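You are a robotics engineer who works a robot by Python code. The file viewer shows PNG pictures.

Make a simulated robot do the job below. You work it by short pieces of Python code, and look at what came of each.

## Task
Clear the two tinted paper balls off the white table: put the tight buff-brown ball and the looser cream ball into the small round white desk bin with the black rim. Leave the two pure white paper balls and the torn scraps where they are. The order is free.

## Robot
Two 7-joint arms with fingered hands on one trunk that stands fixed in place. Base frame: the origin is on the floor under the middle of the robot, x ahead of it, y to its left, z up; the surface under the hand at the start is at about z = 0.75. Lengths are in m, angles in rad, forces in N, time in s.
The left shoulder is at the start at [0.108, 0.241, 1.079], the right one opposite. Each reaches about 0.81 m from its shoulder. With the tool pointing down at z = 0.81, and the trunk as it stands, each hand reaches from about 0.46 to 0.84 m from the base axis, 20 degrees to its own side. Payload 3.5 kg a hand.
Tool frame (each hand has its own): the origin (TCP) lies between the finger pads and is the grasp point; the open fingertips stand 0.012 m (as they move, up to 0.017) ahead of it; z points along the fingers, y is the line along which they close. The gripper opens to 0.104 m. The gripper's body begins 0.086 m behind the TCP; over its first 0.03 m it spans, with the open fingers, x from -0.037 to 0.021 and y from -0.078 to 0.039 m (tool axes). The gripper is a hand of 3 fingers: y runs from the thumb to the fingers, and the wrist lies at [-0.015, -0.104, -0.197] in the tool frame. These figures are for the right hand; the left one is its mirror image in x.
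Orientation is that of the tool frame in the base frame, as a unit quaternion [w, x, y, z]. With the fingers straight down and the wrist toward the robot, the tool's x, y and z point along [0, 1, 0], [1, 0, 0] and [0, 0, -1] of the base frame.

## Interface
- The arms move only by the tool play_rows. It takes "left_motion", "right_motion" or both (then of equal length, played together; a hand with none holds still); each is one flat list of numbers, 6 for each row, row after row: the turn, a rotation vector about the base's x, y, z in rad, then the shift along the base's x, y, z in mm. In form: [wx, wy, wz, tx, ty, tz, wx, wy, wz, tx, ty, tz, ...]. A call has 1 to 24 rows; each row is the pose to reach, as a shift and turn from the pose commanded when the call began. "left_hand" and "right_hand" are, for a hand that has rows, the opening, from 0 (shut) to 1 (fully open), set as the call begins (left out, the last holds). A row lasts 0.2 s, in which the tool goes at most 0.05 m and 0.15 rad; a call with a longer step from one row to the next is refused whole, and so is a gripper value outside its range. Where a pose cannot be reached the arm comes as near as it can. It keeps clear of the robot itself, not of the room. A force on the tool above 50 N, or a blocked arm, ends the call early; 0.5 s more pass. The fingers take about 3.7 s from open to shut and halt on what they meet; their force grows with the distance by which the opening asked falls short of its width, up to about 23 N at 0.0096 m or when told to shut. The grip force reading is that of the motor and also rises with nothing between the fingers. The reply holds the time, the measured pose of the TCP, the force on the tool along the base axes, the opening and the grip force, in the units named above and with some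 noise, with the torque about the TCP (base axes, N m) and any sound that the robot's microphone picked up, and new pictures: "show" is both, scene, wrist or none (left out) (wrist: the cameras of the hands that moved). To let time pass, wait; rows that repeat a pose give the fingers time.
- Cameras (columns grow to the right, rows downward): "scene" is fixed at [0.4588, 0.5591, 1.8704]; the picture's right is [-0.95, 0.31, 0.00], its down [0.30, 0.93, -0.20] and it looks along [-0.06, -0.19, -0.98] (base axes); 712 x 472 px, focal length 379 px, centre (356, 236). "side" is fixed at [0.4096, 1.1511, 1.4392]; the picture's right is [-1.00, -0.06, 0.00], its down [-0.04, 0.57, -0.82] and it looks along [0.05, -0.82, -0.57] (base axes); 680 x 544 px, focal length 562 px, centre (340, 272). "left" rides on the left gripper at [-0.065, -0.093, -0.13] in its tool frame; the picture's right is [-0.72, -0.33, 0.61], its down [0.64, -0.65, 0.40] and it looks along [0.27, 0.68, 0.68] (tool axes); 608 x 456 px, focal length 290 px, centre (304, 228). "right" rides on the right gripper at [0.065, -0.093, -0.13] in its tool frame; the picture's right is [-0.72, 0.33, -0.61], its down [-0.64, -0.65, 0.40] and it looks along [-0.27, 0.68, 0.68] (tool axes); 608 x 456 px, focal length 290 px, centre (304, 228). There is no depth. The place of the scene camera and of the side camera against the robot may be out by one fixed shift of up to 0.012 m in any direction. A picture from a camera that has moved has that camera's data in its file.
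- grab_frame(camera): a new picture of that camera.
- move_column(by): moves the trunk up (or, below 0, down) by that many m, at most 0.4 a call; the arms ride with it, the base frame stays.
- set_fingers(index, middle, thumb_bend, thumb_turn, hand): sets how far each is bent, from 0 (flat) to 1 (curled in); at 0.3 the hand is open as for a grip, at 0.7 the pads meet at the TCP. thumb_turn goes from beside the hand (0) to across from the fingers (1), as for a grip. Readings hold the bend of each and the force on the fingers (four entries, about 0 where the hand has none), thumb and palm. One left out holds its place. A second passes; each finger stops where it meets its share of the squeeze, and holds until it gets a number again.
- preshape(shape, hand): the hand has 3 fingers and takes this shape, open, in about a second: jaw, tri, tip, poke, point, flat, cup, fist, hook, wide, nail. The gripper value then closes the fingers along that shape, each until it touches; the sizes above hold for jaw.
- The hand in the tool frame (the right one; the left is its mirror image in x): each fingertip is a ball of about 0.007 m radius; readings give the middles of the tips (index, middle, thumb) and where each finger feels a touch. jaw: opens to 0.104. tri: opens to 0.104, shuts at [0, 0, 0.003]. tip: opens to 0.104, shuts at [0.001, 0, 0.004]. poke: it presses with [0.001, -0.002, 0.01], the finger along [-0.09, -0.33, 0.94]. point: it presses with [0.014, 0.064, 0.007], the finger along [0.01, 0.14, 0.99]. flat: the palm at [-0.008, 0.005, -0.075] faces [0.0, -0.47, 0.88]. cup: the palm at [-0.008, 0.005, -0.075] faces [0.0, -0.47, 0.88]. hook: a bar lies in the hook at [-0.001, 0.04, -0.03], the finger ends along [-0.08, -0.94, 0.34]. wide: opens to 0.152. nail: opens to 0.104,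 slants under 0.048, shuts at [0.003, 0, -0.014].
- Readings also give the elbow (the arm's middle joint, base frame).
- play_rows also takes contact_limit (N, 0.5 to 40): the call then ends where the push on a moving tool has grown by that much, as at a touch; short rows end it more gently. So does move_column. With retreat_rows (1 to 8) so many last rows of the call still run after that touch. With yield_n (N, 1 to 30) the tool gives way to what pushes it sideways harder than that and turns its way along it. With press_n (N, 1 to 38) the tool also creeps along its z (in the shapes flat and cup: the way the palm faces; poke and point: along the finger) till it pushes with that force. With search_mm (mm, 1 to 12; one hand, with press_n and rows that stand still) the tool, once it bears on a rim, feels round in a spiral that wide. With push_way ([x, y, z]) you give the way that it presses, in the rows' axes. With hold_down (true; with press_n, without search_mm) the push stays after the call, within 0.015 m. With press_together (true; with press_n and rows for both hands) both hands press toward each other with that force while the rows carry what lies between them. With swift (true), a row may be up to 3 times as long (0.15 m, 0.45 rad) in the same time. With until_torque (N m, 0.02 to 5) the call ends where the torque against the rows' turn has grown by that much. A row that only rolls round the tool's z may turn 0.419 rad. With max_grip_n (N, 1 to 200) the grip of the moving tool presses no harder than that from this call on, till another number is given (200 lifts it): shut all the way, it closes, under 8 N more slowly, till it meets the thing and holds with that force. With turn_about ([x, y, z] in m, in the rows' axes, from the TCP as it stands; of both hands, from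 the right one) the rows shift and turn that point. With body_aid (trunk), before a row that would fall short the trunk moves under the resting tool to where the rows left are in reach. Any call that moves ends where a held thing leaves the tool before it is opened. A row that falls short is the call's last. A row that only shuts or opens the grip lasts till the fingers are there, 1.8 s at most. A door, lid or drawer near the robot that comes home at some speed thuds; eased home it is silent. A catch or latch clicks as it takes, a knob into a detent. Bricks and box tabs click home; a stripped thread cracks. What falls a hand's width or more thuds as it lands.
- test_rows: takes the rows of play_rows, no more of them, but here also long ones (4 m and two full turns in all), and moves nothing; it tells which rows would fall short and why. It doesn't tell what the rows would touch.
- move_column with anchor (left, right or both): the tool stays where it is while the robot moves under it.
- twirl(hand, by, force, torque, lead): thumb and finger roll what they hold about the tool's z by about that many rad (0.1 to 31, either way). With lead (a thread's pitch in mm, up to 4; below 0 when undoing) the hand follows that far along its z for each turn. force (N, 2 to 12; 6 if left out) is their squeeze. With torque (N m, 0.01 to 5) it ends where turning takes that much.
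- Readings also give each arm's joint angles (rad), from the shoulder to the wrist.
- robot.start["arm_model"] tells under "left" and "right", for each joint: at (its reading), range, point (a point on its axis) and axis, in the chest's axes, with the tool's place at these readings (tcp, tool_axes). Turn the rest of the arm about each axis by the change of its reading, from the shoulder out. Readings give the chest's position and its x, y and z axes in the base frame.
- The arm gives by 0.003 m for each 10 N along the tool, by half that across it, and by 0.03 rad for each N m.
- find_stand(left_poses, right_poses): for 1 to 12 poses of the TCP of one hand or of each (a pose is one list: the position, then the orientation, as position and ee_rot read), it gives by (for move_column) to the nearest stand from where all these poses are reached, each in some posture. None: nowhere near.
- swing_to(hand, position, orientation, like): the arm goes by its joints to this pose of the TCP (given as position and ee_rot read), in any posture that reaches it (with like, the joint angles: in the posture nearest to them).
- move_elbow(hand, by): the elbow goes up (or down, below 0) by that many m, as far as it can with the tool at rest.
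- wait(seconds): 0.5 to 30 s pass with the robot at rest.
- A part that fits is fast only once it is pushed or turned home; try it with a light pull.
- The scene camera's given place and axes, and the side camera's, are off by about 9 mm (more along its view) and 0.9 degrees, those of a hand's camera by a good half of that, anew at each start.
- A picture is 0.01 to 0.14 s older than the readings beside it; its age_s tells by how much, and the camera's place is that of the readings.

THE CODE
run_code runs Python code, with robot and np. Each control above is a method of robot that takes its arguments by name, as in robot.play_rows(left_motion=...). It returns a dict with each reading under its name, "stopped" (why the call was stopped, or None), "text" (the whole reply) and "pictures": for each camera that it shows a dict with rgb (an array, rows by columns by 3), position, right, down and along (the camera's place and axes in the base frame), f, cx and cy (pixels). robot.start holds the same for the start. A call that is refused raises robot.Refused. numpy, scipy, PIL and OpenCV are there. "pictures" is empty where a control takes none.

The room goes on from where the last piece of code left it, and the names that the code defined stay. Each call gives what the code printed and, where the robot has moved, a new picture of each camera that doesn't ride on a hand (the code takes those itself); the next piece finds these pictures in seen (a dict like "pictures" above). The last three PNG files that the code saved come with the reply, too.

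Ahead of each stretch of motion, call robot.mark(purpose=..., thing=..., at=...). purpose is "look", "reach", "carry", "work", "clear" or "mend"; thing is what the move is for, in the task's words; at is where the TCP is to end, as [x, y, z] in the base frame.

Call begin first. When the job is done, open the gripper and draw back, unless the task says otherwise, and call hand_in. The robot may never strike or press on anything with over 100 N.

Request:
begin()

```text
The code runs in /workdir/runs/start0.
t: 0.0
left_position: [0.3931, 0.4395, 1.1587]
left_ee_rot: [0.0, 0.707, 0.707, 0.0]
left_contact_force: [-0.4, 0.7, -0.8]
left_torque: [0.0, -0.03, 0.02]
left_width: 0.1036
left_gripper_force: 0.0
left_shape: jaw
left_bend: [0.3, 0.3, 0.3, 0.97]
left_finger forces: [0.0, 0.1, 0.1, 0.0, 0.1, 0.0]
left_fingertips: [[-0.0061, 0.058, 0.003], [0.0107, 0.0587, 0.0035], [0.0009, -0.0594, 0.0025]]
left_joint angles: [0.529, 1.763, 0.599, 1.855, 1.808, -1.733, 0.394]
left_elbow: [0.1107, 0.5328, 1.1581]
right_position: [0.4552, 0.0587, 1.1594]
right_ee_rot: [0.0, 0.707, 0.707, -0.001]
right_contact_force: [-0.2, 0.2, -0.2]
right_torque: [-0.03, 0.0, -0.02]
right_width: 0.1036
right_gripper_force: 0.1
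right_shape: jaw
right_bend: [0.3, 0.3, 0.3, 0.97]
right_finger forces: [0.0, 0.1, 0.0, 0.0, 0.1, 0.0]
right_fingertips: [[0.0065, 0.058, 0.0032], [-0.0119, 0.0583, 0.004], [-0.0001, -0.0589, 0.0023]]
right_joint angles: [2.374, 0.0, -1.211, 1.489, -1.698, 1.92, -1.691]
right_elbow: [0.3598, -0.2162, 1.2457]
trunk travel left (down, up): [-0.178, 0.576]
chest position: [0.0888, 0.0006, 1.0845]
chest axes: [[0.9693, 0.0, -0.2457], [0.0, 1.0, 0.0], [0.2457, 0.0, 0.9693]]
at 0 s; pictures: scene, side
```

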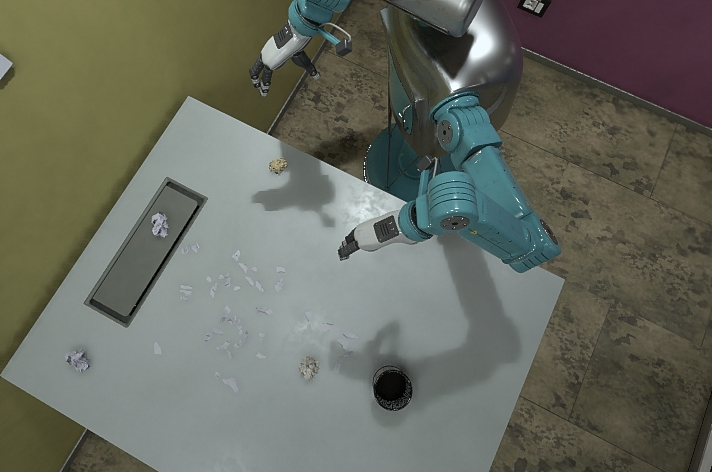

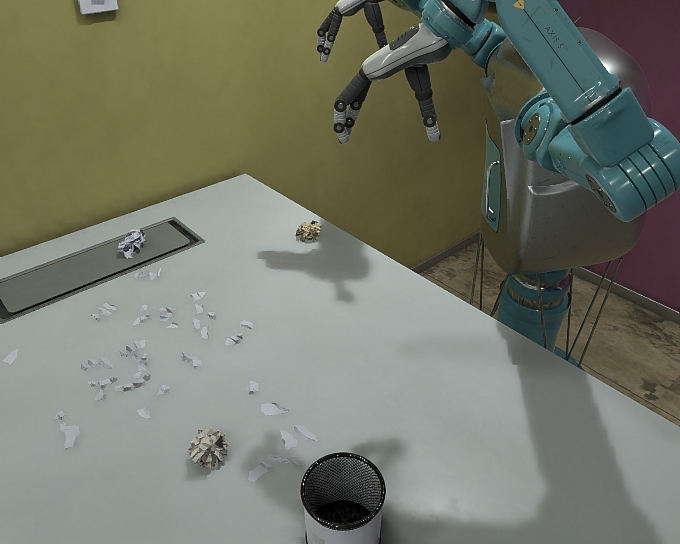

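```python
from PIL import Image
import cv2
S=robot.start
print(S.keys())
P=S['pictures']
for k,v in P.items():
    print(k,{a:(b if a!='rgb' else b.shape) for a,b in v.items()})
def crop(p,u0,v0,u1,v1,s,name):
    im=Image.fromarray(np.asarray(p['rgb']).astype(np.uint8)).crop((u0,v0,u1,v1)).resize(((u1-u0)*s,(v1-v0)*s),Image.BICUBIC); im.save(name)
crop(P['scene'],240,130,440,430,4,'a.png')
crop(P['side'],160,400,420,544,5,'b.png')
crop(P['side'],270,200,350,260,10,'c.png')
print(S['arm_model'])
```

```text
dict_keys(['stopped', 'text', 't', 'left_position', 'left_ee_rot', 'left_contact_force', 'left_torque', 'left_width', 'left_gripper_force', 'left_shape', 'left_bend', 'left_finger forces', 'left_fingertips', 'left_joint angles', 'left_elbow', 'right_position', 'right_ee_rot', 'right_contact_force', 'right_torque', 'right_width', 'right_gripper_force', 'right_shape', 'right_bend', 'right_finger forces', 'right_fingertips', 'right_joint angles', 'right_elbow', 'trunk travel left (down, up)', 'chest position', 'chest axes', 'pictures', 'arm_model'])
scene {'position': array([0.4588, 0.5591, 1.8704]), 'right': array([-0.9518,  0.3068,  0.    ]), 'down': array([ 0.3004,  0.9319, -0.2033]), 'along': array([-0.0624, -0.1935, -0.9791]), 'f': 378.7, 'cx': 356.0, 'cy': 236.0, 'age_s': 0.087, 'rgb': (472, 712, 3)}
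right {'position': array([0.3631, 0.1241, 1.288 ]), 'right': array([ 0.3257, -0.7185,  0.6145]), 'down': array([-0.653 , -0.641 , -0.4032]), 'along': array([ 0.6836, -0.27  , -0.678 ]), 'f': 290.5, 'cx': 304.0, 'cy': 228.0, 'age_s': 0.026, 'rgb': (456, 608, 3)}
left {'position': array([0.3009, 0.3753, 1.2885]), 'right': array([-0.3271, -0.7191, -0.613 ]), 'down': array([-0.652 ,  0.6413, -0.4044]), 'along': array([ 0.684 ,  0.2675, -0.6787]), 'f': 290.5, 'cx': 304.0, 'cy': 228.0, 'age_s': 0.015, 'rgb': (456, 608, 3)}
side {'position': array([0.4096, 1.1511, 1.4392]), 'right': array([-0.998 , -0.0628,  0.    ]), 'down': array([-0.0361,  0.5733, -0.8186]), 'along': array([ 0.0514, -0.817 , -0.5744]), 'f': 562.5, 'cx': 340.0, 'cy': 272.0, 'age_s': 0.1, 'rgb': (544, 680, 3)}
{'left': {'at': [0.52883, 1.76243, 0.59795, 1.85528, 1.80903, -1.73364, 0.39357], 'range': [[-1.15192, 2.96706], [-0.40143, 2.56563], [-2.56563, 2.56563], [0.03491, 2.51327], [-2.86234, 2.86234], [-2.00713, 2.00713], [-3.00197, 3.00197]], 'point': [[0.02, 0.1735, 0.0], [0.02, 0.2405, 0.0], [0.0113, 0.3293, 0.0149], [0.0035, 0.5335, 0.0753], [0.0439, 0.526, 0.1594], [0.1281, 0.4544, 0.3131], [0.1709, 0.4544, 0.2787]], 'axis': [[0.0, -1.0, 0.0], [0.8634, 0.0, 0.5045], [0.0961, -0.9817, -0.1645], [0.8954, 0.1575, -0.4165], [-0.4443, 0.3784, -0.812], [-0.2402, -0.9235, -0.299], [-0.7796, 0.0, 0.6263]], 'slides': [False, False, False, False, False, False, False], 'tcp': [0.2778, 0.4393, 0.1476], 'tool_axes': [[0.0, 1.0, 0.0], [0.9693, 0.0, 0.2457], [0.2457, 0.0, -0.9693]]}, 'right': {'at': [2.37382, 0.00087, -1.21091, 1.48946, -1.69786, 1.92004, -1.69157], 'range': [[-1.15192, 2.96706], [-0.40143, 2.56563], [-2.56563, 2.56563], [0.03491, 2.51327], [-2.86234, 2.86234], [-2.00713, 2.00713], [-3.00197, 3.00197]],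 'point': [[0.02, -0.1735, 0.0], [0.02, -0.2405, 0.0], [0.0828, -0.2406, 0.0651], [0.2222, -0.2139, 0.224], [0.2253, -0.133, 0.271], [0.1883, 0.0436, 0.3284], [0.2311, 0.0436, 0.2939]], 'axis': [[0.0, -1.0, 0.0], [0.7194, 0.0, -0.6946], [0.6946, -0.0009, 0.7194], [-0.6735, -0.3522, 0.6498], [-0.1955, 0.9328, 0.3029], [-0.6218, 0.1209, -0.7738], [0.7795, 0.0, -0.6263]], 'slides': [False, False, False, False, False, False, False], 'tcp': [0.338, 0.0587, 0.1628], 'tool_axes': [[0.0002, 1.0, 0.0003], [0.9694, -0.0003, 0.2456], [0.2456, 0.0003, -0.9694]]}}
at 0 s; pictures: a.png, b.png, c.png
```

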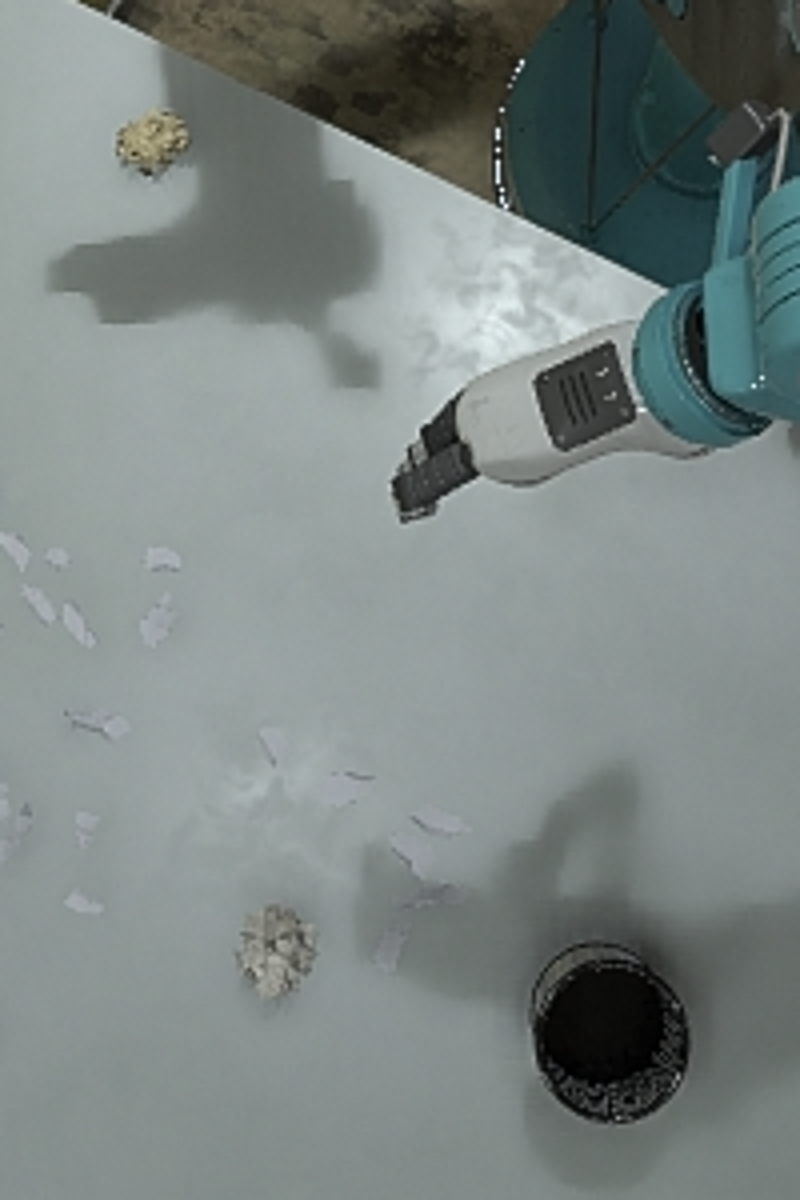

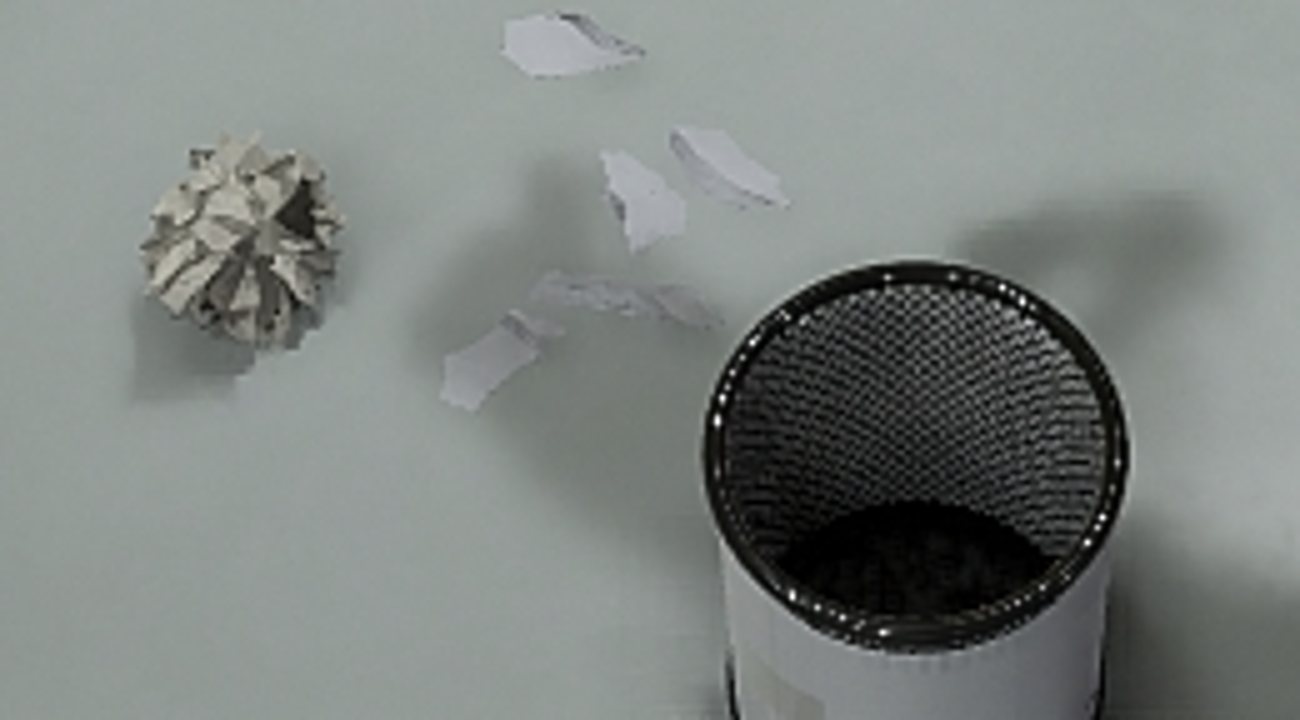

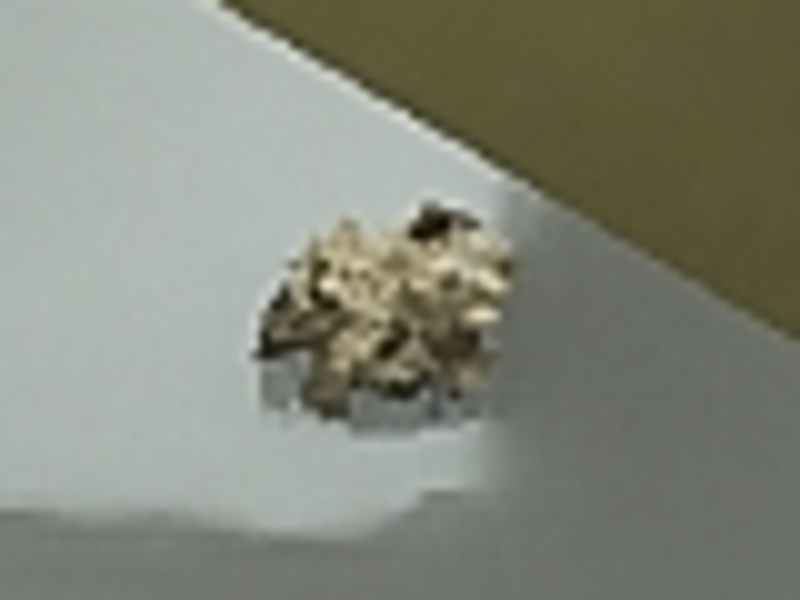

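```python
def ray(p,u,v):
    d=np.array(p['along'])+np.array(p['right'])*(u-p['cx'])/p['f']+np.array(p['down'])*(v-p['cy'])/p['f']
    return np.array(p['position']),d/np.linalg.norm(d)
def tri(*rs):
    A=np.zeros((3,3));b=np.zeros(3)
    for o,d in rs:
        M=np.eye(3)-np.outer(d,d);A+=M;b+=M@o
    x=np.linalg.solve(A,b)
    return x,[round(float(np.linalg.norm(np.cross(x-o,d))),4) for o,d in rs]
def onz(r,z):
    o,d=r; return o+d*(z-o[2])/d[2]
def proj(p,x):
    d=np.array(x)-p['position'];z=d@p['along']
    return np.array([p['cx']+p['f']*(d@p['right'])/z,p['cy']+p['f']*(d@p['down'])/z])
np.set_printoptions(precision=4,suppress=True)
sc,sd=P['scene'],P['side']
print('buff',tri(ray(sc,278.1,165.5),ray(sd,308.7,231.3)))
print('cream',tri(ray(sc,309.3,368),ray(sd,208.5,448)))
print('bin rim',tri(ray(sc,393,390.5),ray(sd,343.4,491.3)))
print('white',tri(ray(sc,160,224),ray(sd,132,243)))
print('corner',tri(ray(sc,189,96),ray(sd,245,173.5)))
print('scrap',tri(ray(sc,326,327),ray(sd,273,409.5)))
print('scrap',tri(ray(sc,308,316),ray(sd,253,387)))
print('scrap',tri(ray(sc,261,356),ray(sd,144,412)))
print('scrap',tri(ray(sc,157,349),ray(sd,10,357)))
for k in ['left','right']:
    crop(P[k],0,0,608,456,2,k+'.png')
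crop(sc,0,0,712,472,2,'a.png')
```

```text
buff (array([0.5487, 0.0623, 0.7832]), [0.0004, 0.0004])
cream (array([0.6257, 0.6564, 0.7798]), [0.001, 0.001])
bin rim (array([0.4287, 0.7655, 0.8592]), [0.0012, 0.0012])
white (array([0.9316, 0.1312, 0.7798]), [0.0011, 0.0011])
corner (array([ 0.7609, -0.2625,  0.7671]), [0.0015, 0.0015])
scrap (array([0.5507, 0.5657, 0.7619]), [0.0001, 0.0001])
scrap (array([0.5909, 0.5206, 0.7614]), [0.0, 0.0])
scrap (array([0.7471, 0.5856, 0.7647]), [0.0006, 0.0006])
scrap (array([1.0221, 0.4775, 0.7612]), [0.0006, 0.0006])
at 0 s; pictures: left.png, right.png, a.png
```

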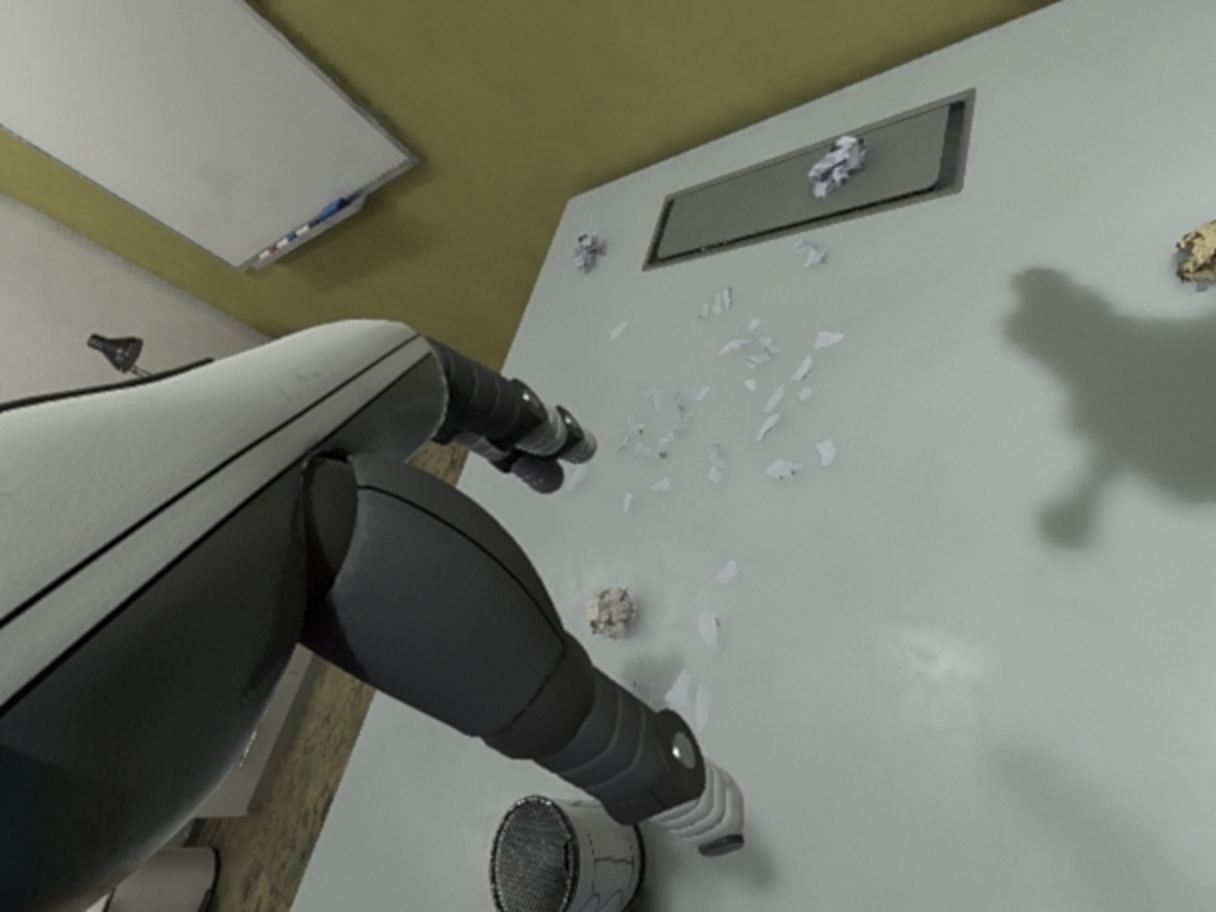

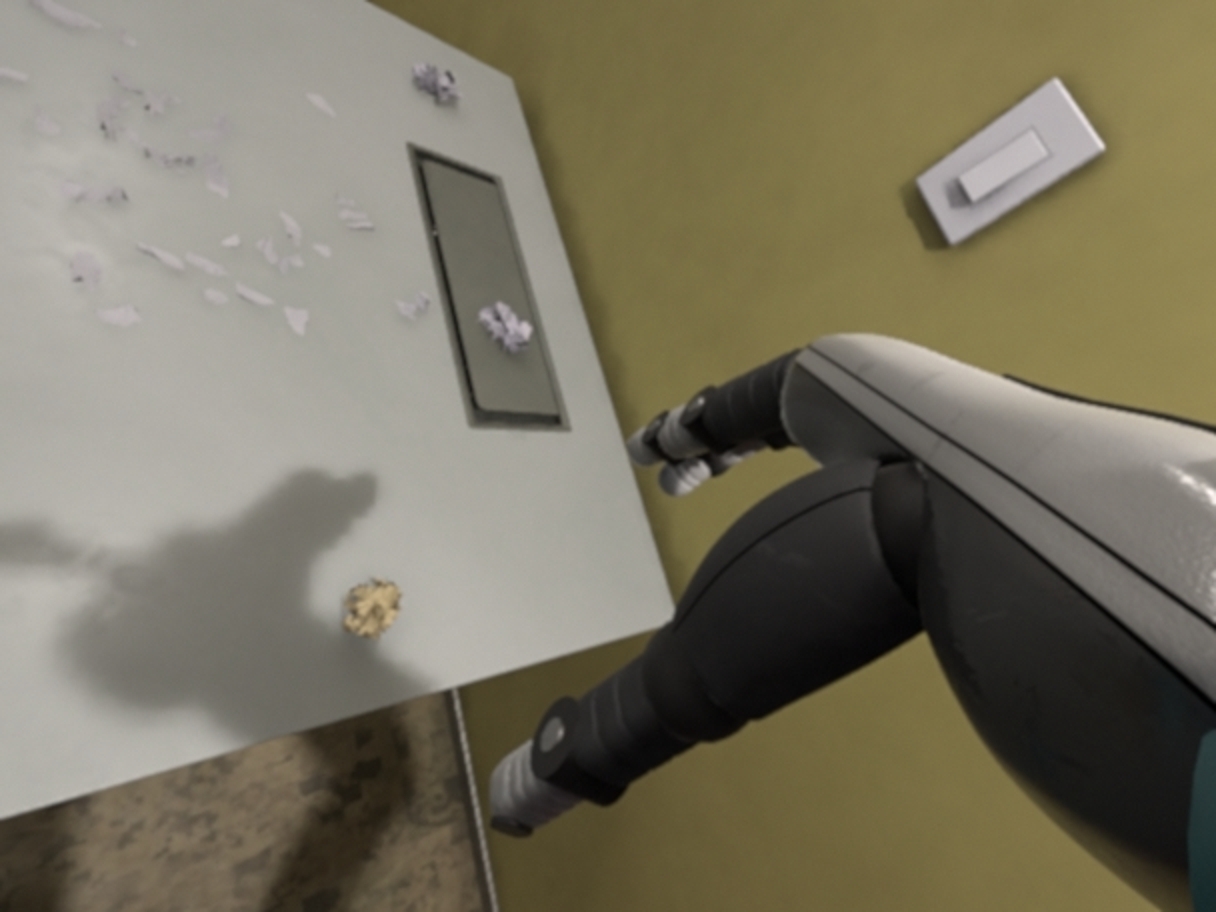

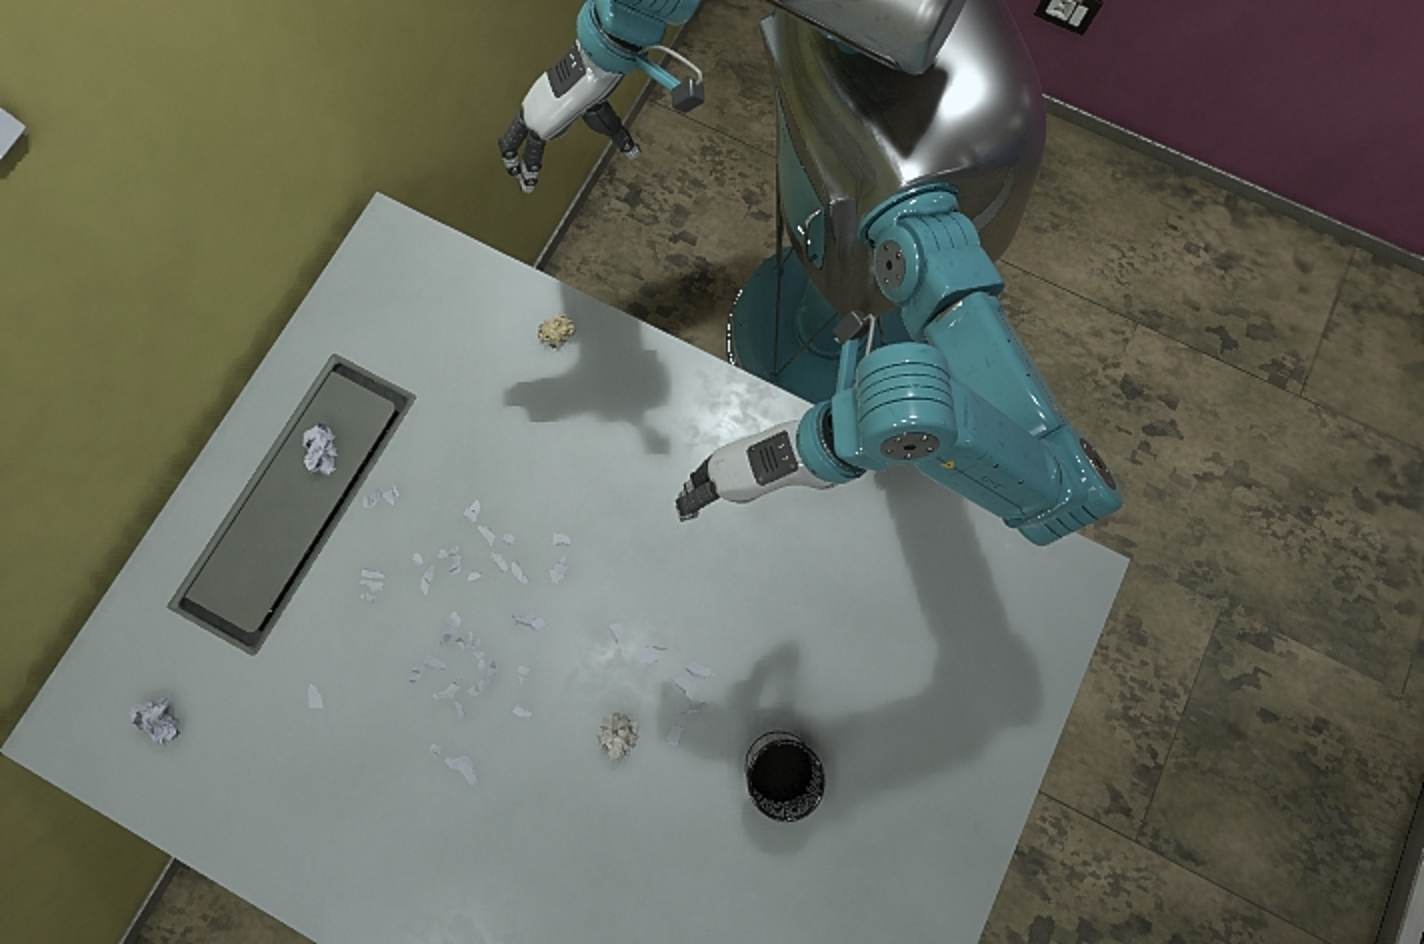

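```python
L,Rr=P['left'],P['right']
print('buff R+scene',tri(ray(sc,278.1,165.5),ray(Rr,186,304)))
print('buff R+side',tri(ray(sd,308.7,231.3),ray(Rr,186,304)))
print('buff R+L',tri(ray(L,603,125),ray(Rr,186,304)))
print('buff R z',onz(ray(Rr,186,304),0.772))
print('white R+L',tri(ray(L,419,83),ray(Rr,253,163.5)))
print('white2 R+L',tri(ray(L,294,125.5),ray(Rr,218,42)), tri(ray(L,294,125.5),ray(sc,77.5,360.5)))
print('tray c R+L',tri(ray(L,481.5,96),ray(Rr,235,213.5)),tri(ray(sc,207.5,198.5),ray(sd,205,241)))
print('scrap R+L',tri(ray(L,413,226.5),ray(Rr,60,158)),tri(ray(sc,280.5,270),ray(sd,246.5,324)))
print('scrap R+L',tri(ray(L,413.5,170),ray(Rr,148.5,159.5)),tri(ray(sc,236.5,255),ray(sd,199,295.5)))
print('cream L',onz(ray(L,306,306),0.775),tri(ray(L,306,306),ray(sc,309.3,368)),tri(ray(L,306,306),ray(sd,208.5,448)))
from scipy.spatial.transform import Rotation as Rot
def RQ(q): return Rot.from_quat([q[1],q[2],q[3],q[0]])
def QR(r):
    q=r.as_quat(); return [float(q[3]),float(q[0]),float(q[1]),float(q[2])]
from PIL import ImageDraw
def tips(r,h): return [np.array(r[h+'_position'])+RQ(r[h+'_ee_rot']).apply(t) for t in r[h+'_fingertips']]
def cropm(p,u0,v0,u1,v1,s,name,pts=()):
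    im=Image.fromarray(np.asarray(p['rgb']).astype(np.uint8)).crop((u0,v0,u1,v1)).resize(((u1-u0)*s,(v1-v0)*s),Image.BICUBIC)
    d=ImageDraw.Draw(im)
    for x in pts:
        u,v=proj(p,x);u=(u-u0)*s;v=(v-v0)*s
        d.ellipse((u-3,v-3,u+3,v+3),outline=(255,0,0))
    im.save(name)
T=tips(S,'left')+tips(S,'right')
cropm(sd,300,0,460,160,7,'a.png',T)
cropm(sc,230,40,400,280,5,'b.png',T)
cropm(L,220,170,420,456,4,'c.png',T[:3])
```

```text
buff R+scene (array([0.5519, 0.0529, 0.7682]), [0.0032, 0.0032])
buff R+side (array([0.5508, 0.052 , 0.7771]), [0.0004, 0.0004])
buff R+L (array([0.5673, 0.048 , 0.7437]), [0.0036, 0.0036])
buff R z [0.5531 0.0513 0.772 ]
white R+L (array([0.9592, 0.1229, 0.7501]), [0.0001, 0.0001])
white2 R+L (array([1.2758, 0.4446, 0.7439]), [0.0019, 0.0019]) (array([1.2333, 0.4411, 0.7699]), [0.0007, 0.0007])
tray c R+L (array([0.8051, 0.0771, 0.7292]), [0.0017, 0.0017]) (array([0.7822, 0.0916, 0.7664]), [0.0002, 0.0002])
scrap R+L (array([0.6507, 0.3721, 0.7293]), [0.0013, 0.0013]) (array([0.6306, 0.3697, 0.7652]), [0.0008, 0.0008])
scrap R+L (array([0.7683, 0.2866, 0.7292]), [0.001, 0.001]) (array([0.7428, 0.2864, 0.7621]), [0.0006, 0.0006])
cream L [0.6296 0.6573 0.775 ] (array([0.6254, 0.6553, 0.7802]), [0.0012, 0.0012]) (array([0.6273, 0.6554, 0.7785]), [0.0001, 0.0001])
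at 0 s; pictures: a.png, b.png, c.png
```

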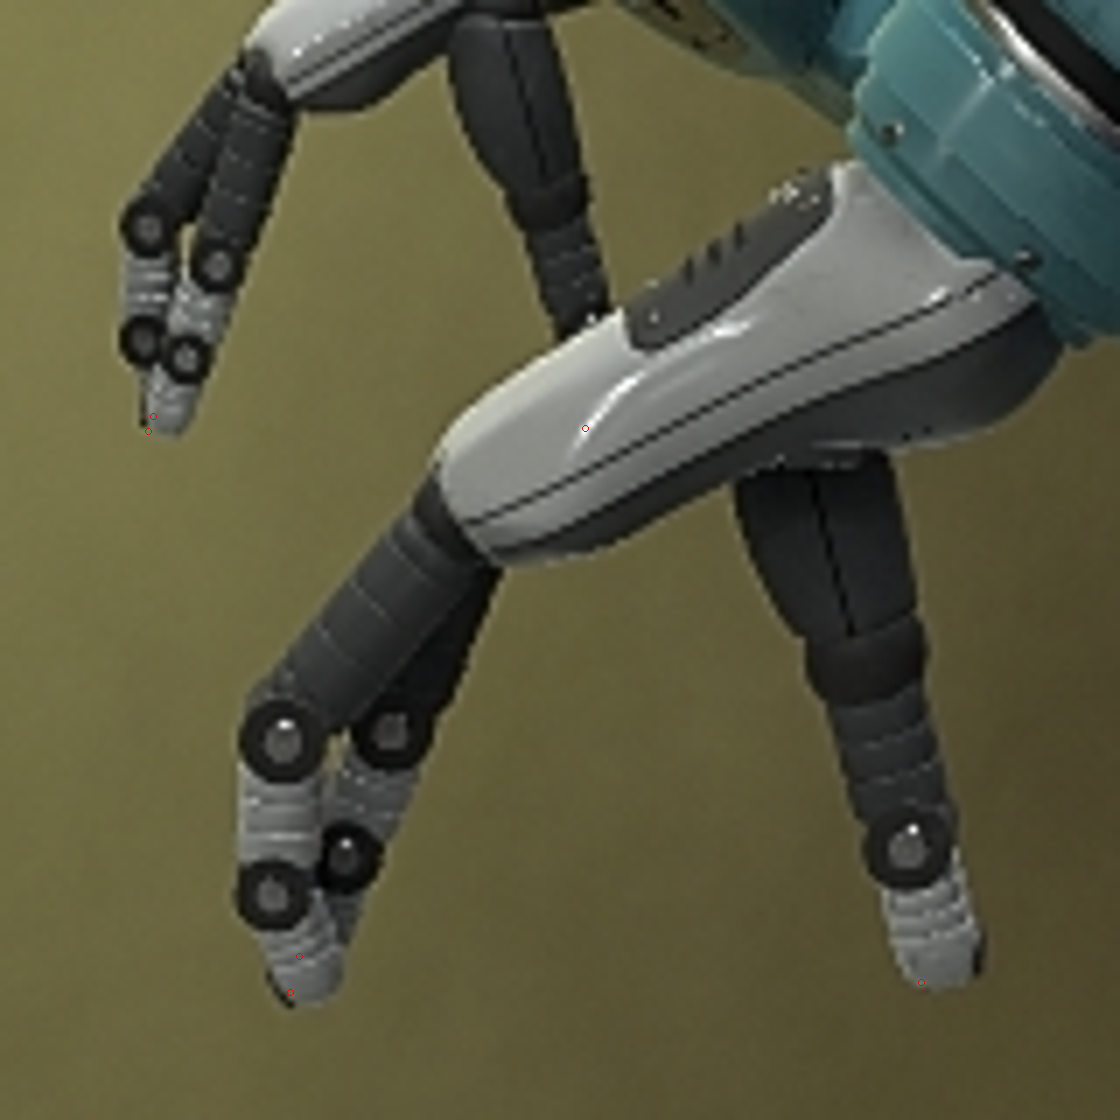

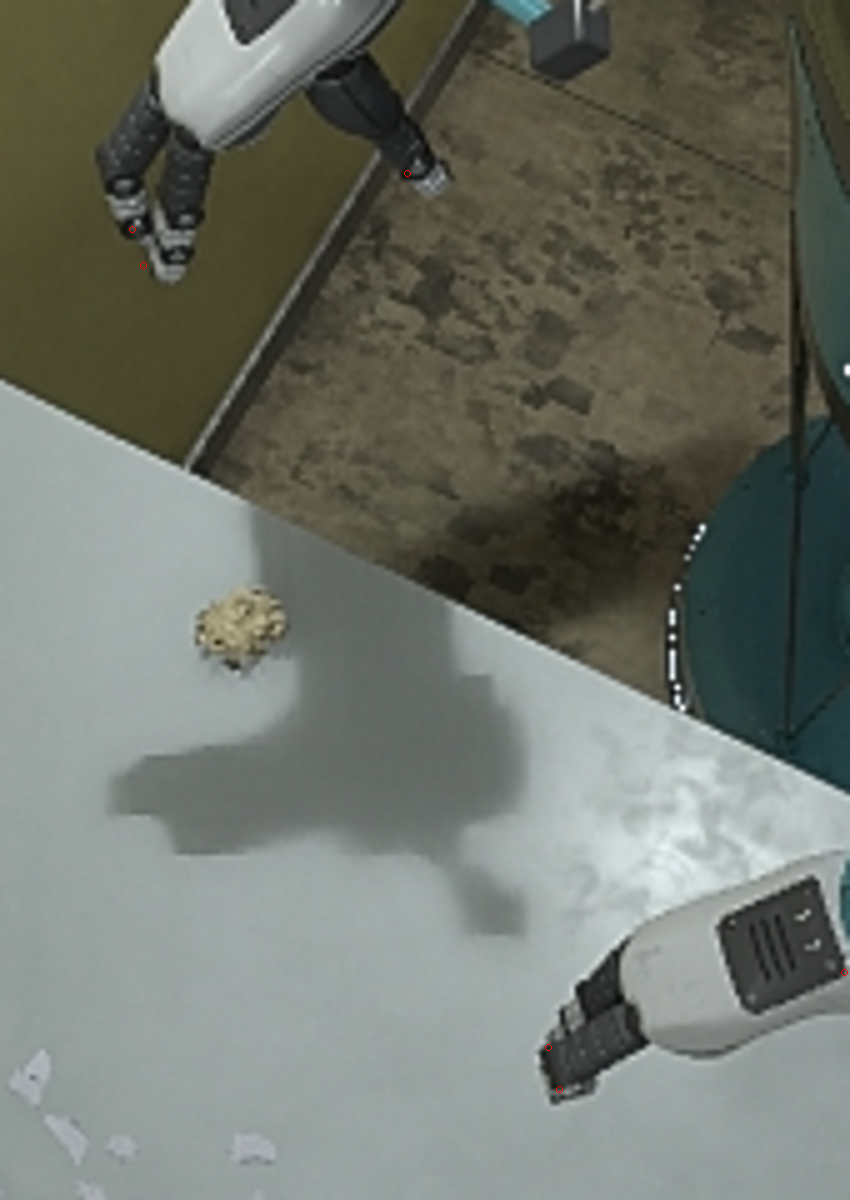

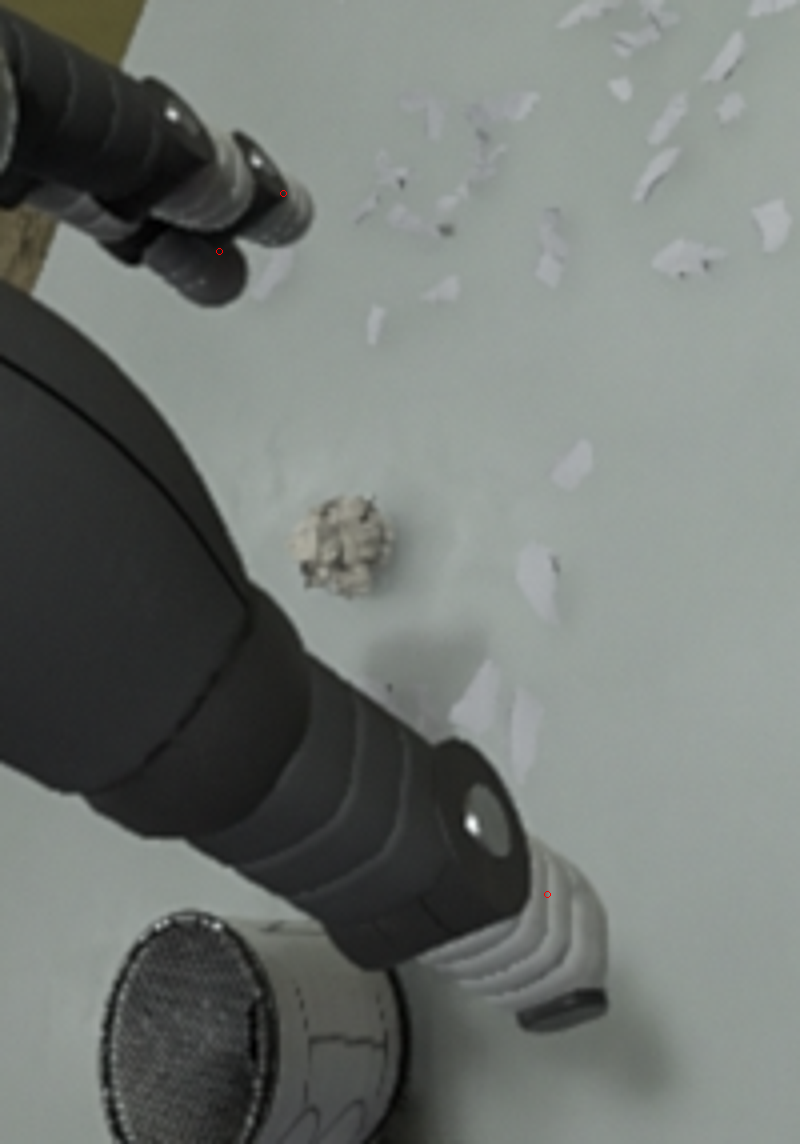

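```python
from scipy.optimize import least_squares
def corr(p,c):
    Rm=np.stack([p['right'],p['down'],p['along']],1)
    R2=Rm@Rot.from_rotvec(c[:3]).as_matrix()
    q=dict(p);q['position']=p['position']+Rm@c[3:6];q['right'],q['down'],q['along']=R2[:,0],R2[:,1],R2[:,2]
    return q
views={'sc':('scene',sc),'sd':('side',sd),'L':('left',L),'R':('right',Rr)}
pts={
 'buff':({'sc':(278.1,165.5),'sd':(308.7,231.3),'R':(186,304)},None),
 'cream':({'sc':(309.3,368),'sd':(208.5,448),'L':(306,306.5)},None),
 'w1':({'sc':(160,224.5),'sd':(132,243),'L':(419,83),'R':(253,163.5)},None),
 'w2':({'sc':(77.5,360.5),'L':(294,125.5),'R':(218,42)},None),
 'corner':({'sc':(189,96),'sd':(245,173.5),'R':(338,310)},0),
 'corner2':({'sc':(0.5,375),'L':(284.5,99.5),'R':(256,38.5)},0),
 't1':({'sc':(207.5,198.5),'sd':(205,241),'L':(481.5,96),'R':(235,213.5)},0.002),
 't2':({'sc':(166.5,177),'sd':(174.5,217),'L':(487.5,44),'R':(285.5,215.5)},0.002),
 't3':({'sc':(127.5,327.5),'L':(321,135.5),'R':(203.5,71)},0.002),
 's1':({'sc':(280.5,269.8),'sd':(246.5,324),'L':(413,226.5),'R':(60,158)},0.002),
 's2':({'sc':(236.3,255.5),'sd':(199,295.5),'L':(413.5,170),'R':(148.5,159.5)},0.002),
 's3':({'sc':(326,327),'sd':(273.5,409.2),'L':(355,315)},0.002),
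 's4':({'sc':(308.3,316.3),'sd':(253,387),'L':(363.2,286.2)},0.002),
 's5':({'sc':(261,355.7),'sd':(144,412),'L':(313.8,251.3)},0.002),
 's6':({'sc':(157.3,348.5),'sd':(10,357),'L':(309,165.5),'R':(160,52)},0.002),
 'rim':({'sc':(393,390.5),'sd':(343.4,491.3)},None),
}
known=[('sd',T[1],(343.9,139.3),1.2),('sd',T[2],(434,136.9),1.2),('sd',T[3],(324,59),1.2),('sc',T[3],(263.6,93.2),1.2),('sc',T[5],(316.6,76.6),1.2),
 ('L',T[0],(290,223.3),2),('L',T[1],(273.3,238),2),('L',T[2],(355,402),5),('R',T[3],(322.5,223.5),2),('R',T[4],(339,239),2),('R',T[5],(263,395),5)]
cams=['scene','side','left','right']
def BA():
    names=list(pts)
    x0=np.concatenate([np.zeros(24),[0.75]]+[tri(*[ray(views[k][1],*uv) for k,uv in pts[n][0].items()])[0] for n in names])
    def res(x):
        C={c:x[6*i:6*i+6] for i,c in enumerate(cams)}
        V={k:corr(p,C[c]) for k,(c,p) in views.items()}
        r=[]
        for c in cams:
            sr,st=(0.010,0.009) if c in('scene','side') else (0.006,0.0035)
            r+=list(C[c][:3]/sr)+list(C[c][3:]/st)
        r.append((x[24]-0.75)/0.005)
        for i,n in enumerate(names):
            X=x[25+3*i:28+3*i]
            for k,uv in pts[n][0].items():
                dist=np.linalg.norm(X-V[k]['position'])
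                r+=list((proj(V[k],X)-uv)/max(0.8,V[k]['f']*0.0015/dist))
            if pts[n][1] is not None: r.append((X[2]-x[24]-pts[n][1])/0.0015)
        for k,X,uv,s in known: r+=list((proj(V[k],X)-uv)/s)
        return np.array(r)
    o=least_squares(res,x0,loss='soft_l1')
    x=o.x
    C={c:x[6*i:6*i+6] for i,c in enumerate(cams)}
    return C,x[24],{n:x[25+3*i:28+3*i] for i,n in enumerate(names)},o
C,zt,X,o=BA()
print(C,zt,o.cost,np.abs(o.fun).max())
for n in X: print(n,X[n])
sd2=corr(sd,C['side']);sc2=corr(sc,C['scene'])
def size(p,x,px): return px*((x-p['position'])@p['along'])/p['f']
print('buff',size(sd2,X['buff'],25),size(sd2,X['buff'],20),'cream',size(sd2,X['cream'],40),'rim out',size(sd2,X['rim'],85),'in',size(sd2,X['rim'],76))
def down(yaw,tilt=0):
    # yaw of tool y about base z; tilt>0 points the fingers away from the wrist side
    return Rot.from_euler('z',yaw)*Rot.from_euler('y',-tilt)*RQ([0,2**-.5,2**-.5,0])
for n,pos in [('buff',X['buff']),('cream',X['cream']),('rim',X['rim']+[0,0,0.02])]:
    for yaw in [-60,-45,-30,-15,0,15,30,45,60,75]:
        r=robot.find_stand(left_poses=[list(map(float,pos))+QR(down(np.radians(yaw)))])
        print(n,yaw,r['text'][:150].replace('\n',' '))
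```

```text
{'scene': array([-0.0036,  0.0048, -0.0028, -0.0111, -0.0033, -0.0058]), 'side': array([-0.0052, -0.0025,  0.0009, -0.002 ,  0.0008, -0.0034]), 'left': array([-0.0011,  0.0017, -0.0082,  0.0003, -0.004 ,  0.0008]), 'right': array([ 0.0063,  0.0027, -0.0047, -0.0035, -0.002 , -0.0035])} 0.7515631102010343 11.630721895583635 1.3712462662692282
buff [0.5557 0.0551 0.77  ]
cream [0.6333 0.657  0.7695]
w1 [0.9422 0.1291 0.7703]
w2 [1.244  0.4417 0.7654]
corner [ 0.7712 -0.2735  0.7516]
corner2 [1.4658 0.413  0.752 ]
t1 [0.7914 0.0848 0.7532]
t2 [ 0.8971 -0.0211  0.7535]
t3 [1.1017 0.3927 0.7534]
s1 [0.6386 0.3672 0.7538]
s2 [0.7519 0.286  0.7536]
s3 [0.5564 0.5666 0.7538]
s4 [0.5971 0.5218 0.7535]
s5 [0.7561 0.5859 0.7541]
s6 [1.0329 0.478  0.7528]
rim [0.4333 0.7681 0.8525]
buff 0.057351261806678724 0.04588100944534297 cream 0.05724365767960997 rim out 0.09910481296755555 in 0.08861136218275556
buff -60 by: 0.0
buff -45 by: 0.0
buff -30 by: 0.0
buff -15 by: 0.0
buff 0 by: 0.0
buff 15 by: 0.0
buff 30 by: 0.0
buff 45 by: 0.0
buff 60 by: -0.1
buff 75 by: -0.1
cream -60 by: None
cream -45 by: None
cream -30 by: None
cream -15 by: None
cream 0 by: None
cream 15 by: -0.1
cream 30 by: -0.1
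cream 45 by: -0.1
cream 60 by: -0.1
cream 75 by: -0.1
rim -60 by: None
rim -45 by: None
rim -30 by: None
rim -15 by: None
rim 0 by: None
rim 15 by: -0.1
rim 30 by: -0.1
rim 45 by: -0.1
rim 60 by: -0.1
rim 75 by: -0.1
at 0 s; pictures: scene, side
```

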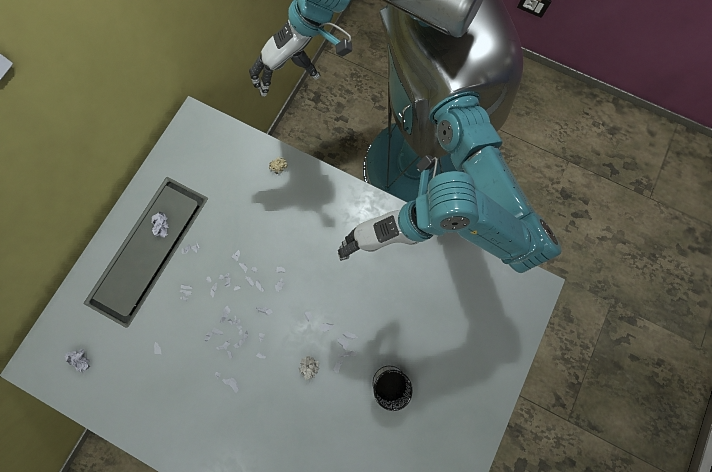

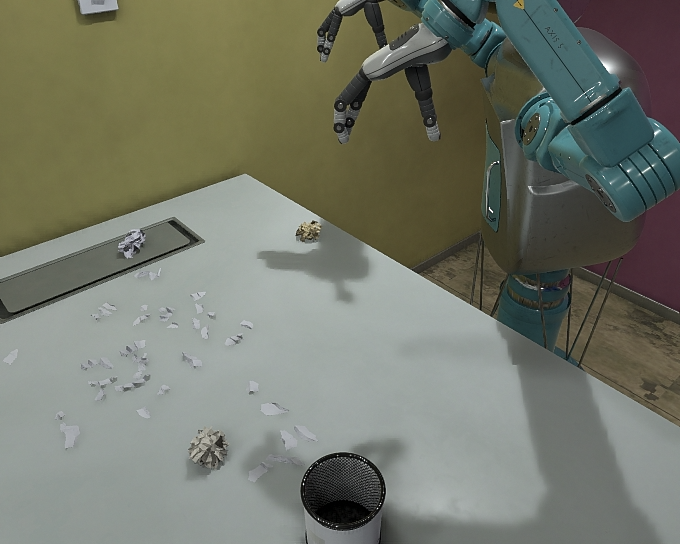

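```python
for n,pos in [('cream',X['cream']),('cream+',X['cream']+[0,0,0.14]),('rim',X['rim']+[0,0,0.01])]:
    for yaw in [20,40,60]:
        print(n,yaw,[(t,robot.find_stand(left_poses=[list(map(float,pos))+QR(down(np.radians(yaw),np.radians(t)))])['by']) for t in [0,5,10,15,20,25,30]])
p0=np.array(S['left_position']);R0=RQ(S['left_ee_rot'])
def row(p,R,p0,R0): return list(map(float,(R*R0.inv()).as_rotvec()))+list(map(float,(np.array(p)-p0)*1000))
r=robot.test_rows(left_motion=row(X['cream']+[0,0,0.1],down(np.radians(38)),p0,R0)+row(X['cream'],down(np.radians(38)),p0,R0));print(r['text'])
r=robot.test_rows(left_motion=row([0.52,0.25,0.9],down(np.radians(-20)),p0,R0)+row(X['buff']+[0,0,0.07],down(np.radians(-30)),p0,R0)+row(X['buff'],down(np.radians(-30)),p0,R0));print(r['text'])
print(onz(ray(sc2,564.5,279.5),zt))
```

```text
cream 20 [(0, -0.1), (5, -0.1), (10, -0.1), (15, -0.1), (20, -0.1), (25, -0.1), (30, -0.1)]
cream 40 [(0, -0.1), (5, -0.1), (10, -0.1), (15, -0.1), (20, -0.1), (25, -0.1), (30, -0.1)]
cream 60 [(0, -0.1), (5, -0.1), (10, -0.1), (15, -0.1), (20, -0.1), (25, -0.1), (30, -0.1)]
cream+ 20 [(0, None), (5, -0.1), (10, -0.1), (15, -0.1), (20, -0.1), (25, -0.1), (30, -0.1)]
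cream+ 40 [(0, -0.1), (5, -0.1), (10, -0.1), (15, -0.1), (20, -0.1), (25, -0.1), (30, -0.1)]
cream+ 60 [(0, -0.1), (5, -0.1), (10, -0.1), (15, -0.1), (20, -0.1), (25, -0.1), (30, -0.1)]
rim 20 [(0, -0.1), (5, -0.1), (10, -0.1), (15, -0.1), (20, -0.1), (25, -0.1), (30, -0.1)]
rim 40 [(0, -0.1), (5, -0.1), (10, -0.1), (15, -0.1), (20, -0.1), (25, 0.0), (30, 0.0)]
rim 60 [(0, -0.1), (5, -0.1), (10, -0.1), (15, 0.0), (20, 0.0), (25, 0.0), (30, 0.0)]
left hand would fall short: row 2 (row 2: joint 1, 5 at its end (1 is at the shoulder); short by 0.027 m and 0.0 rad; another posture of the arm reaches the last pose; with body_aid the robot looks for a place from which the rows are in reach)
left fingertips at the last pose, as now bent (base frame): [[0.684, 0.688, 0.766], [0.674, 0.702, 0.765], [0.588, 0.62, 0.767]]
left hand would fall short: row 2, 3 (row 2: joint 1, 2 at its end (1 is at the shoulder); short by 0.012 m and 0.0 rad; another posture of the arm reaches the last pose; with body_aid the robot looks for a place from which the rows are in reach)
left fingertips at the last pose, as now bent (base frame): [[0.604, 0.021, 0.767], [0.613, 0.035, 0.766], [0.505, 0.084, 0.768]]
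[-0.1569  0.6511  0.7516]
at 0 s; pictures: scene, side
```

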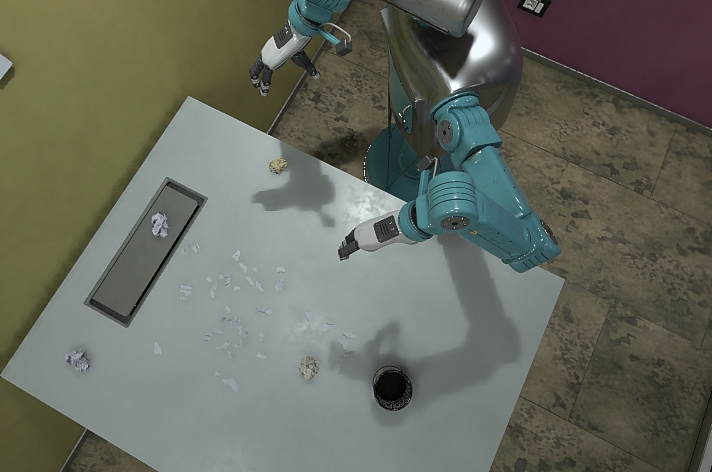

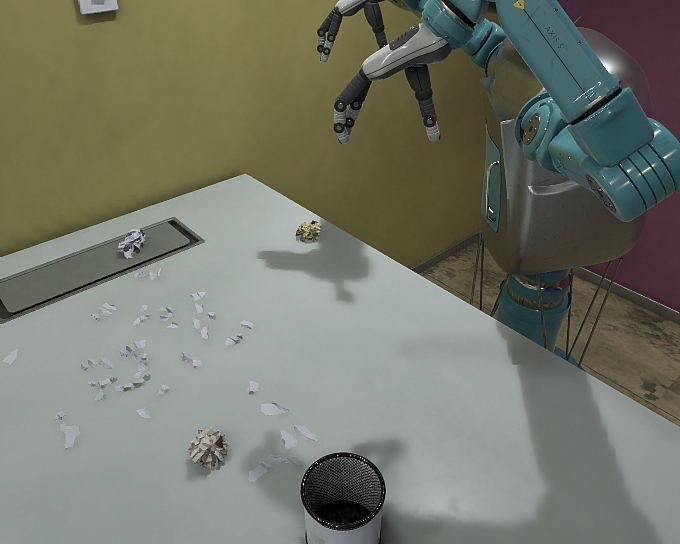

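```python
AM=S['arm_model']
def fk(q,h='left',chest=None):
    m=AM[h]; cp,ca=chest if chest else (np.array(S['chest position']),np.array(S['chest axes']).T)
    Rm=np.eye(3);t=np.zeros(3);J=[]
    for i in range(7):
        a=np.array(m['axis'][i]);p=np.array(m['point'][i])
        J.append(cp+ca@(Rm@p+t))
        Ri=Rot.from_rotvec(a/np.linalg.norm(a)*(q[i]-m['at'][i])).as_matrix()
        t=t+Rm@(p-Ri@p);Rm=Rm@Ri
    return cp+ca@(Rm@np.array(m['tcp'])+t),ca@Rm@np.array(m['tool_axes']).T,np.array(J)
print(fk(S['left_joint angles']))
print(fk(S['right_joint angles'],'right')[2])
lo,hi=np.array(AM['left']['range']).T
def ik(p,R,q0,dz=0,w=0.002):
    ch=(np.array(S['chest position'])+[0,0,dz],np.array(S['chest axes']).T)
    def f(q):
        a,b,_=fk(q,chest=ch)
        return np.concatenate([a-p,0.3*(Rot.from_matrix(b)*R.inv()).as_rotvec(),w*(q-q0)])
    o=least_squares(f,np.clip(q0,lo+.06,hi-.06),bounds=(lo+.05,hi-.05))
    return o.x,np.linalg.norm(o.fun[:6]),fk(o.x,chest=ch)[2]
qn=np.array([1.2,0.9,-0.5,1.0,1.0,-0.8,0.0])
for dz in [0,-0.1]:
  for n,pos,yaw,t in [('buff',X['buff'],-30,0),('cream',X['cream'],38,0),('cream+',X['cream']+[0,0,.14],40,0),('rim',X['rim']+[0,0,.01],58,0),('rim+',X['rim']+[0,0,.07],58,0)]:
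    for q0 in [qn,np.array([1.2,0.9,-0.5,1.0,-1.0,0.8,0.0])]:
        q,e,J=ik(pos,down(np.radians(yaw),np.radians(t)),q0,dz)
        print(dz,n,q.round(2),round(e,4),J[3].round(3))
```

```text
(array([0.3945, 0.44  , 1.1599]), array([[-0.001 ,  0.9999,  0.0022],
       [ 1.    ,  0.001 ,  0.0006],
       [ 0.0006,  0.0022, -0.9999]]), array([[0.1082, 0.1741, 1.0796],
       [0.1082, 0.2411, 1.0796],
       [0.1034, 0.3299, 1.0962],
       [0.1106, 0.5341, 1.1568],
       [0.1703, 0.5265, 1.2285],
       [0.2896, 0.4549, 1.3569],
       [0.3227, 0.455 , 1.3131]]))
[[ 0.1082 -0.1729  1.0796]
 [ 0.1082 -0.2399  1.0796]
 [ 0.185  -0.2399  1.1273]
 [ 0.3592 -0.213   1.2471]
 [ 0.3737 -0.1321  1.2918]
 [ 0.3519  0.0445  1.3565]
 [ 0.3849  0.0445  1.3126]]
0 buff [ 1.03  0.42 -0.94  1.83  0.59 -1.35  0.51] 0.0 [0.321 0.342 0.889]
0 buff [ 0.98  0.38 -0.87  1.83  0.55 -1.39  0.45] 0.0001 [0.314 0.332 0.877]
0 cream [ 1.32  0.83 -0.61  0.49  0.79 -0.89  0.22] 0.0001 [0.308 0.453 0.997]
0 cream [ 1.28  0.63  0.31  0.48  0.05 -0.98 -0.03] 0.0001 [0.327 0.426 0.98 ]
0 cream+ [ 1.54  0.92 -0.63  0.68  0.71 -1.23  0.29] 0.0 [0.304 0.47  1.047]
0 cream+ [ 1.47  0.63  0.32  0.68 -0.09 -1.33 -0.03] 0.0001 [0.342 0.425 1.024]
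0 rim [ 0.44  1.16  0.43  1.17  0.65 -1.34  0.42] 0.0001 [0.154 0.523 0.978]
0 rim [ 1.11  0.66  0.98  1.17 -0.3  -1.46 -0.26] 0.0001 [0.288 0.444 0.945]
0 rim+ [ 0.58  1.26  0.35  1.16  0.69 -1.44  0.4 ] 0.0001 [0.161 0.531 1.01 ]
0 rim+ [ 1.1   1.61 -0.75  1.16  1.19 -1.14  0.63] 0.0001 [0.127 0.543 1.091]
-0.1 buff [ 1.26  0.42 -0.92  1.9   0.78 -1.54  0.59] 0.0 [0.359 0.345 0.844]
-0.1 buff [ 1.22  0.39 -0.86  1.9   0.74 -1.58  0.55] 0.0001 [0.355 0.336 0.832]
-0.1 cream [ 1.44  0.92 -0.61  0.68  0.75 -1.14  0.26] 0.0 [0.299 0.471 0.929]
-0.1 cream [ 1.38  0.64  0.31  0.68 -0.   -1.26 -0.05] 0.0001 [0.334 0.428 0.903]
-0.1 cream+ [ 1.91  0.82 -0.73  0.42  0.63 -1.32  0.15] 0.0001 [0.326 0.448 1.021]
-0.1 cream+ [ 1.85  0.64  0.25  0.42 -0.26 -1.36 -0.05] 0.0001 [0.345 0.426 1.016]
-0.1 rim [ 1.13  1.56 -0.57  1.13  1.09 -1.29  0.55] 0.0 [0.137 0.543 0.987]
-0.1 rim [ 1.42  0.71  0.86  1.13 -0.48 -1.59 -0.33] 0.0001 [0.313 0.455 0.914]
-0.1 rim+ [ 1.42  1.4  -0.43  1.03  0.8  -1.55  0.37] 0.0 [0.176 0.536 0.979]
-0.1 rim+ [ 0.18  1.8   0.22  1.03  1.37 -1.24  0.53] 0.0002 [0.141 0.534 1.051]
at 0 s; pictures: none, as the robot has not moved
```

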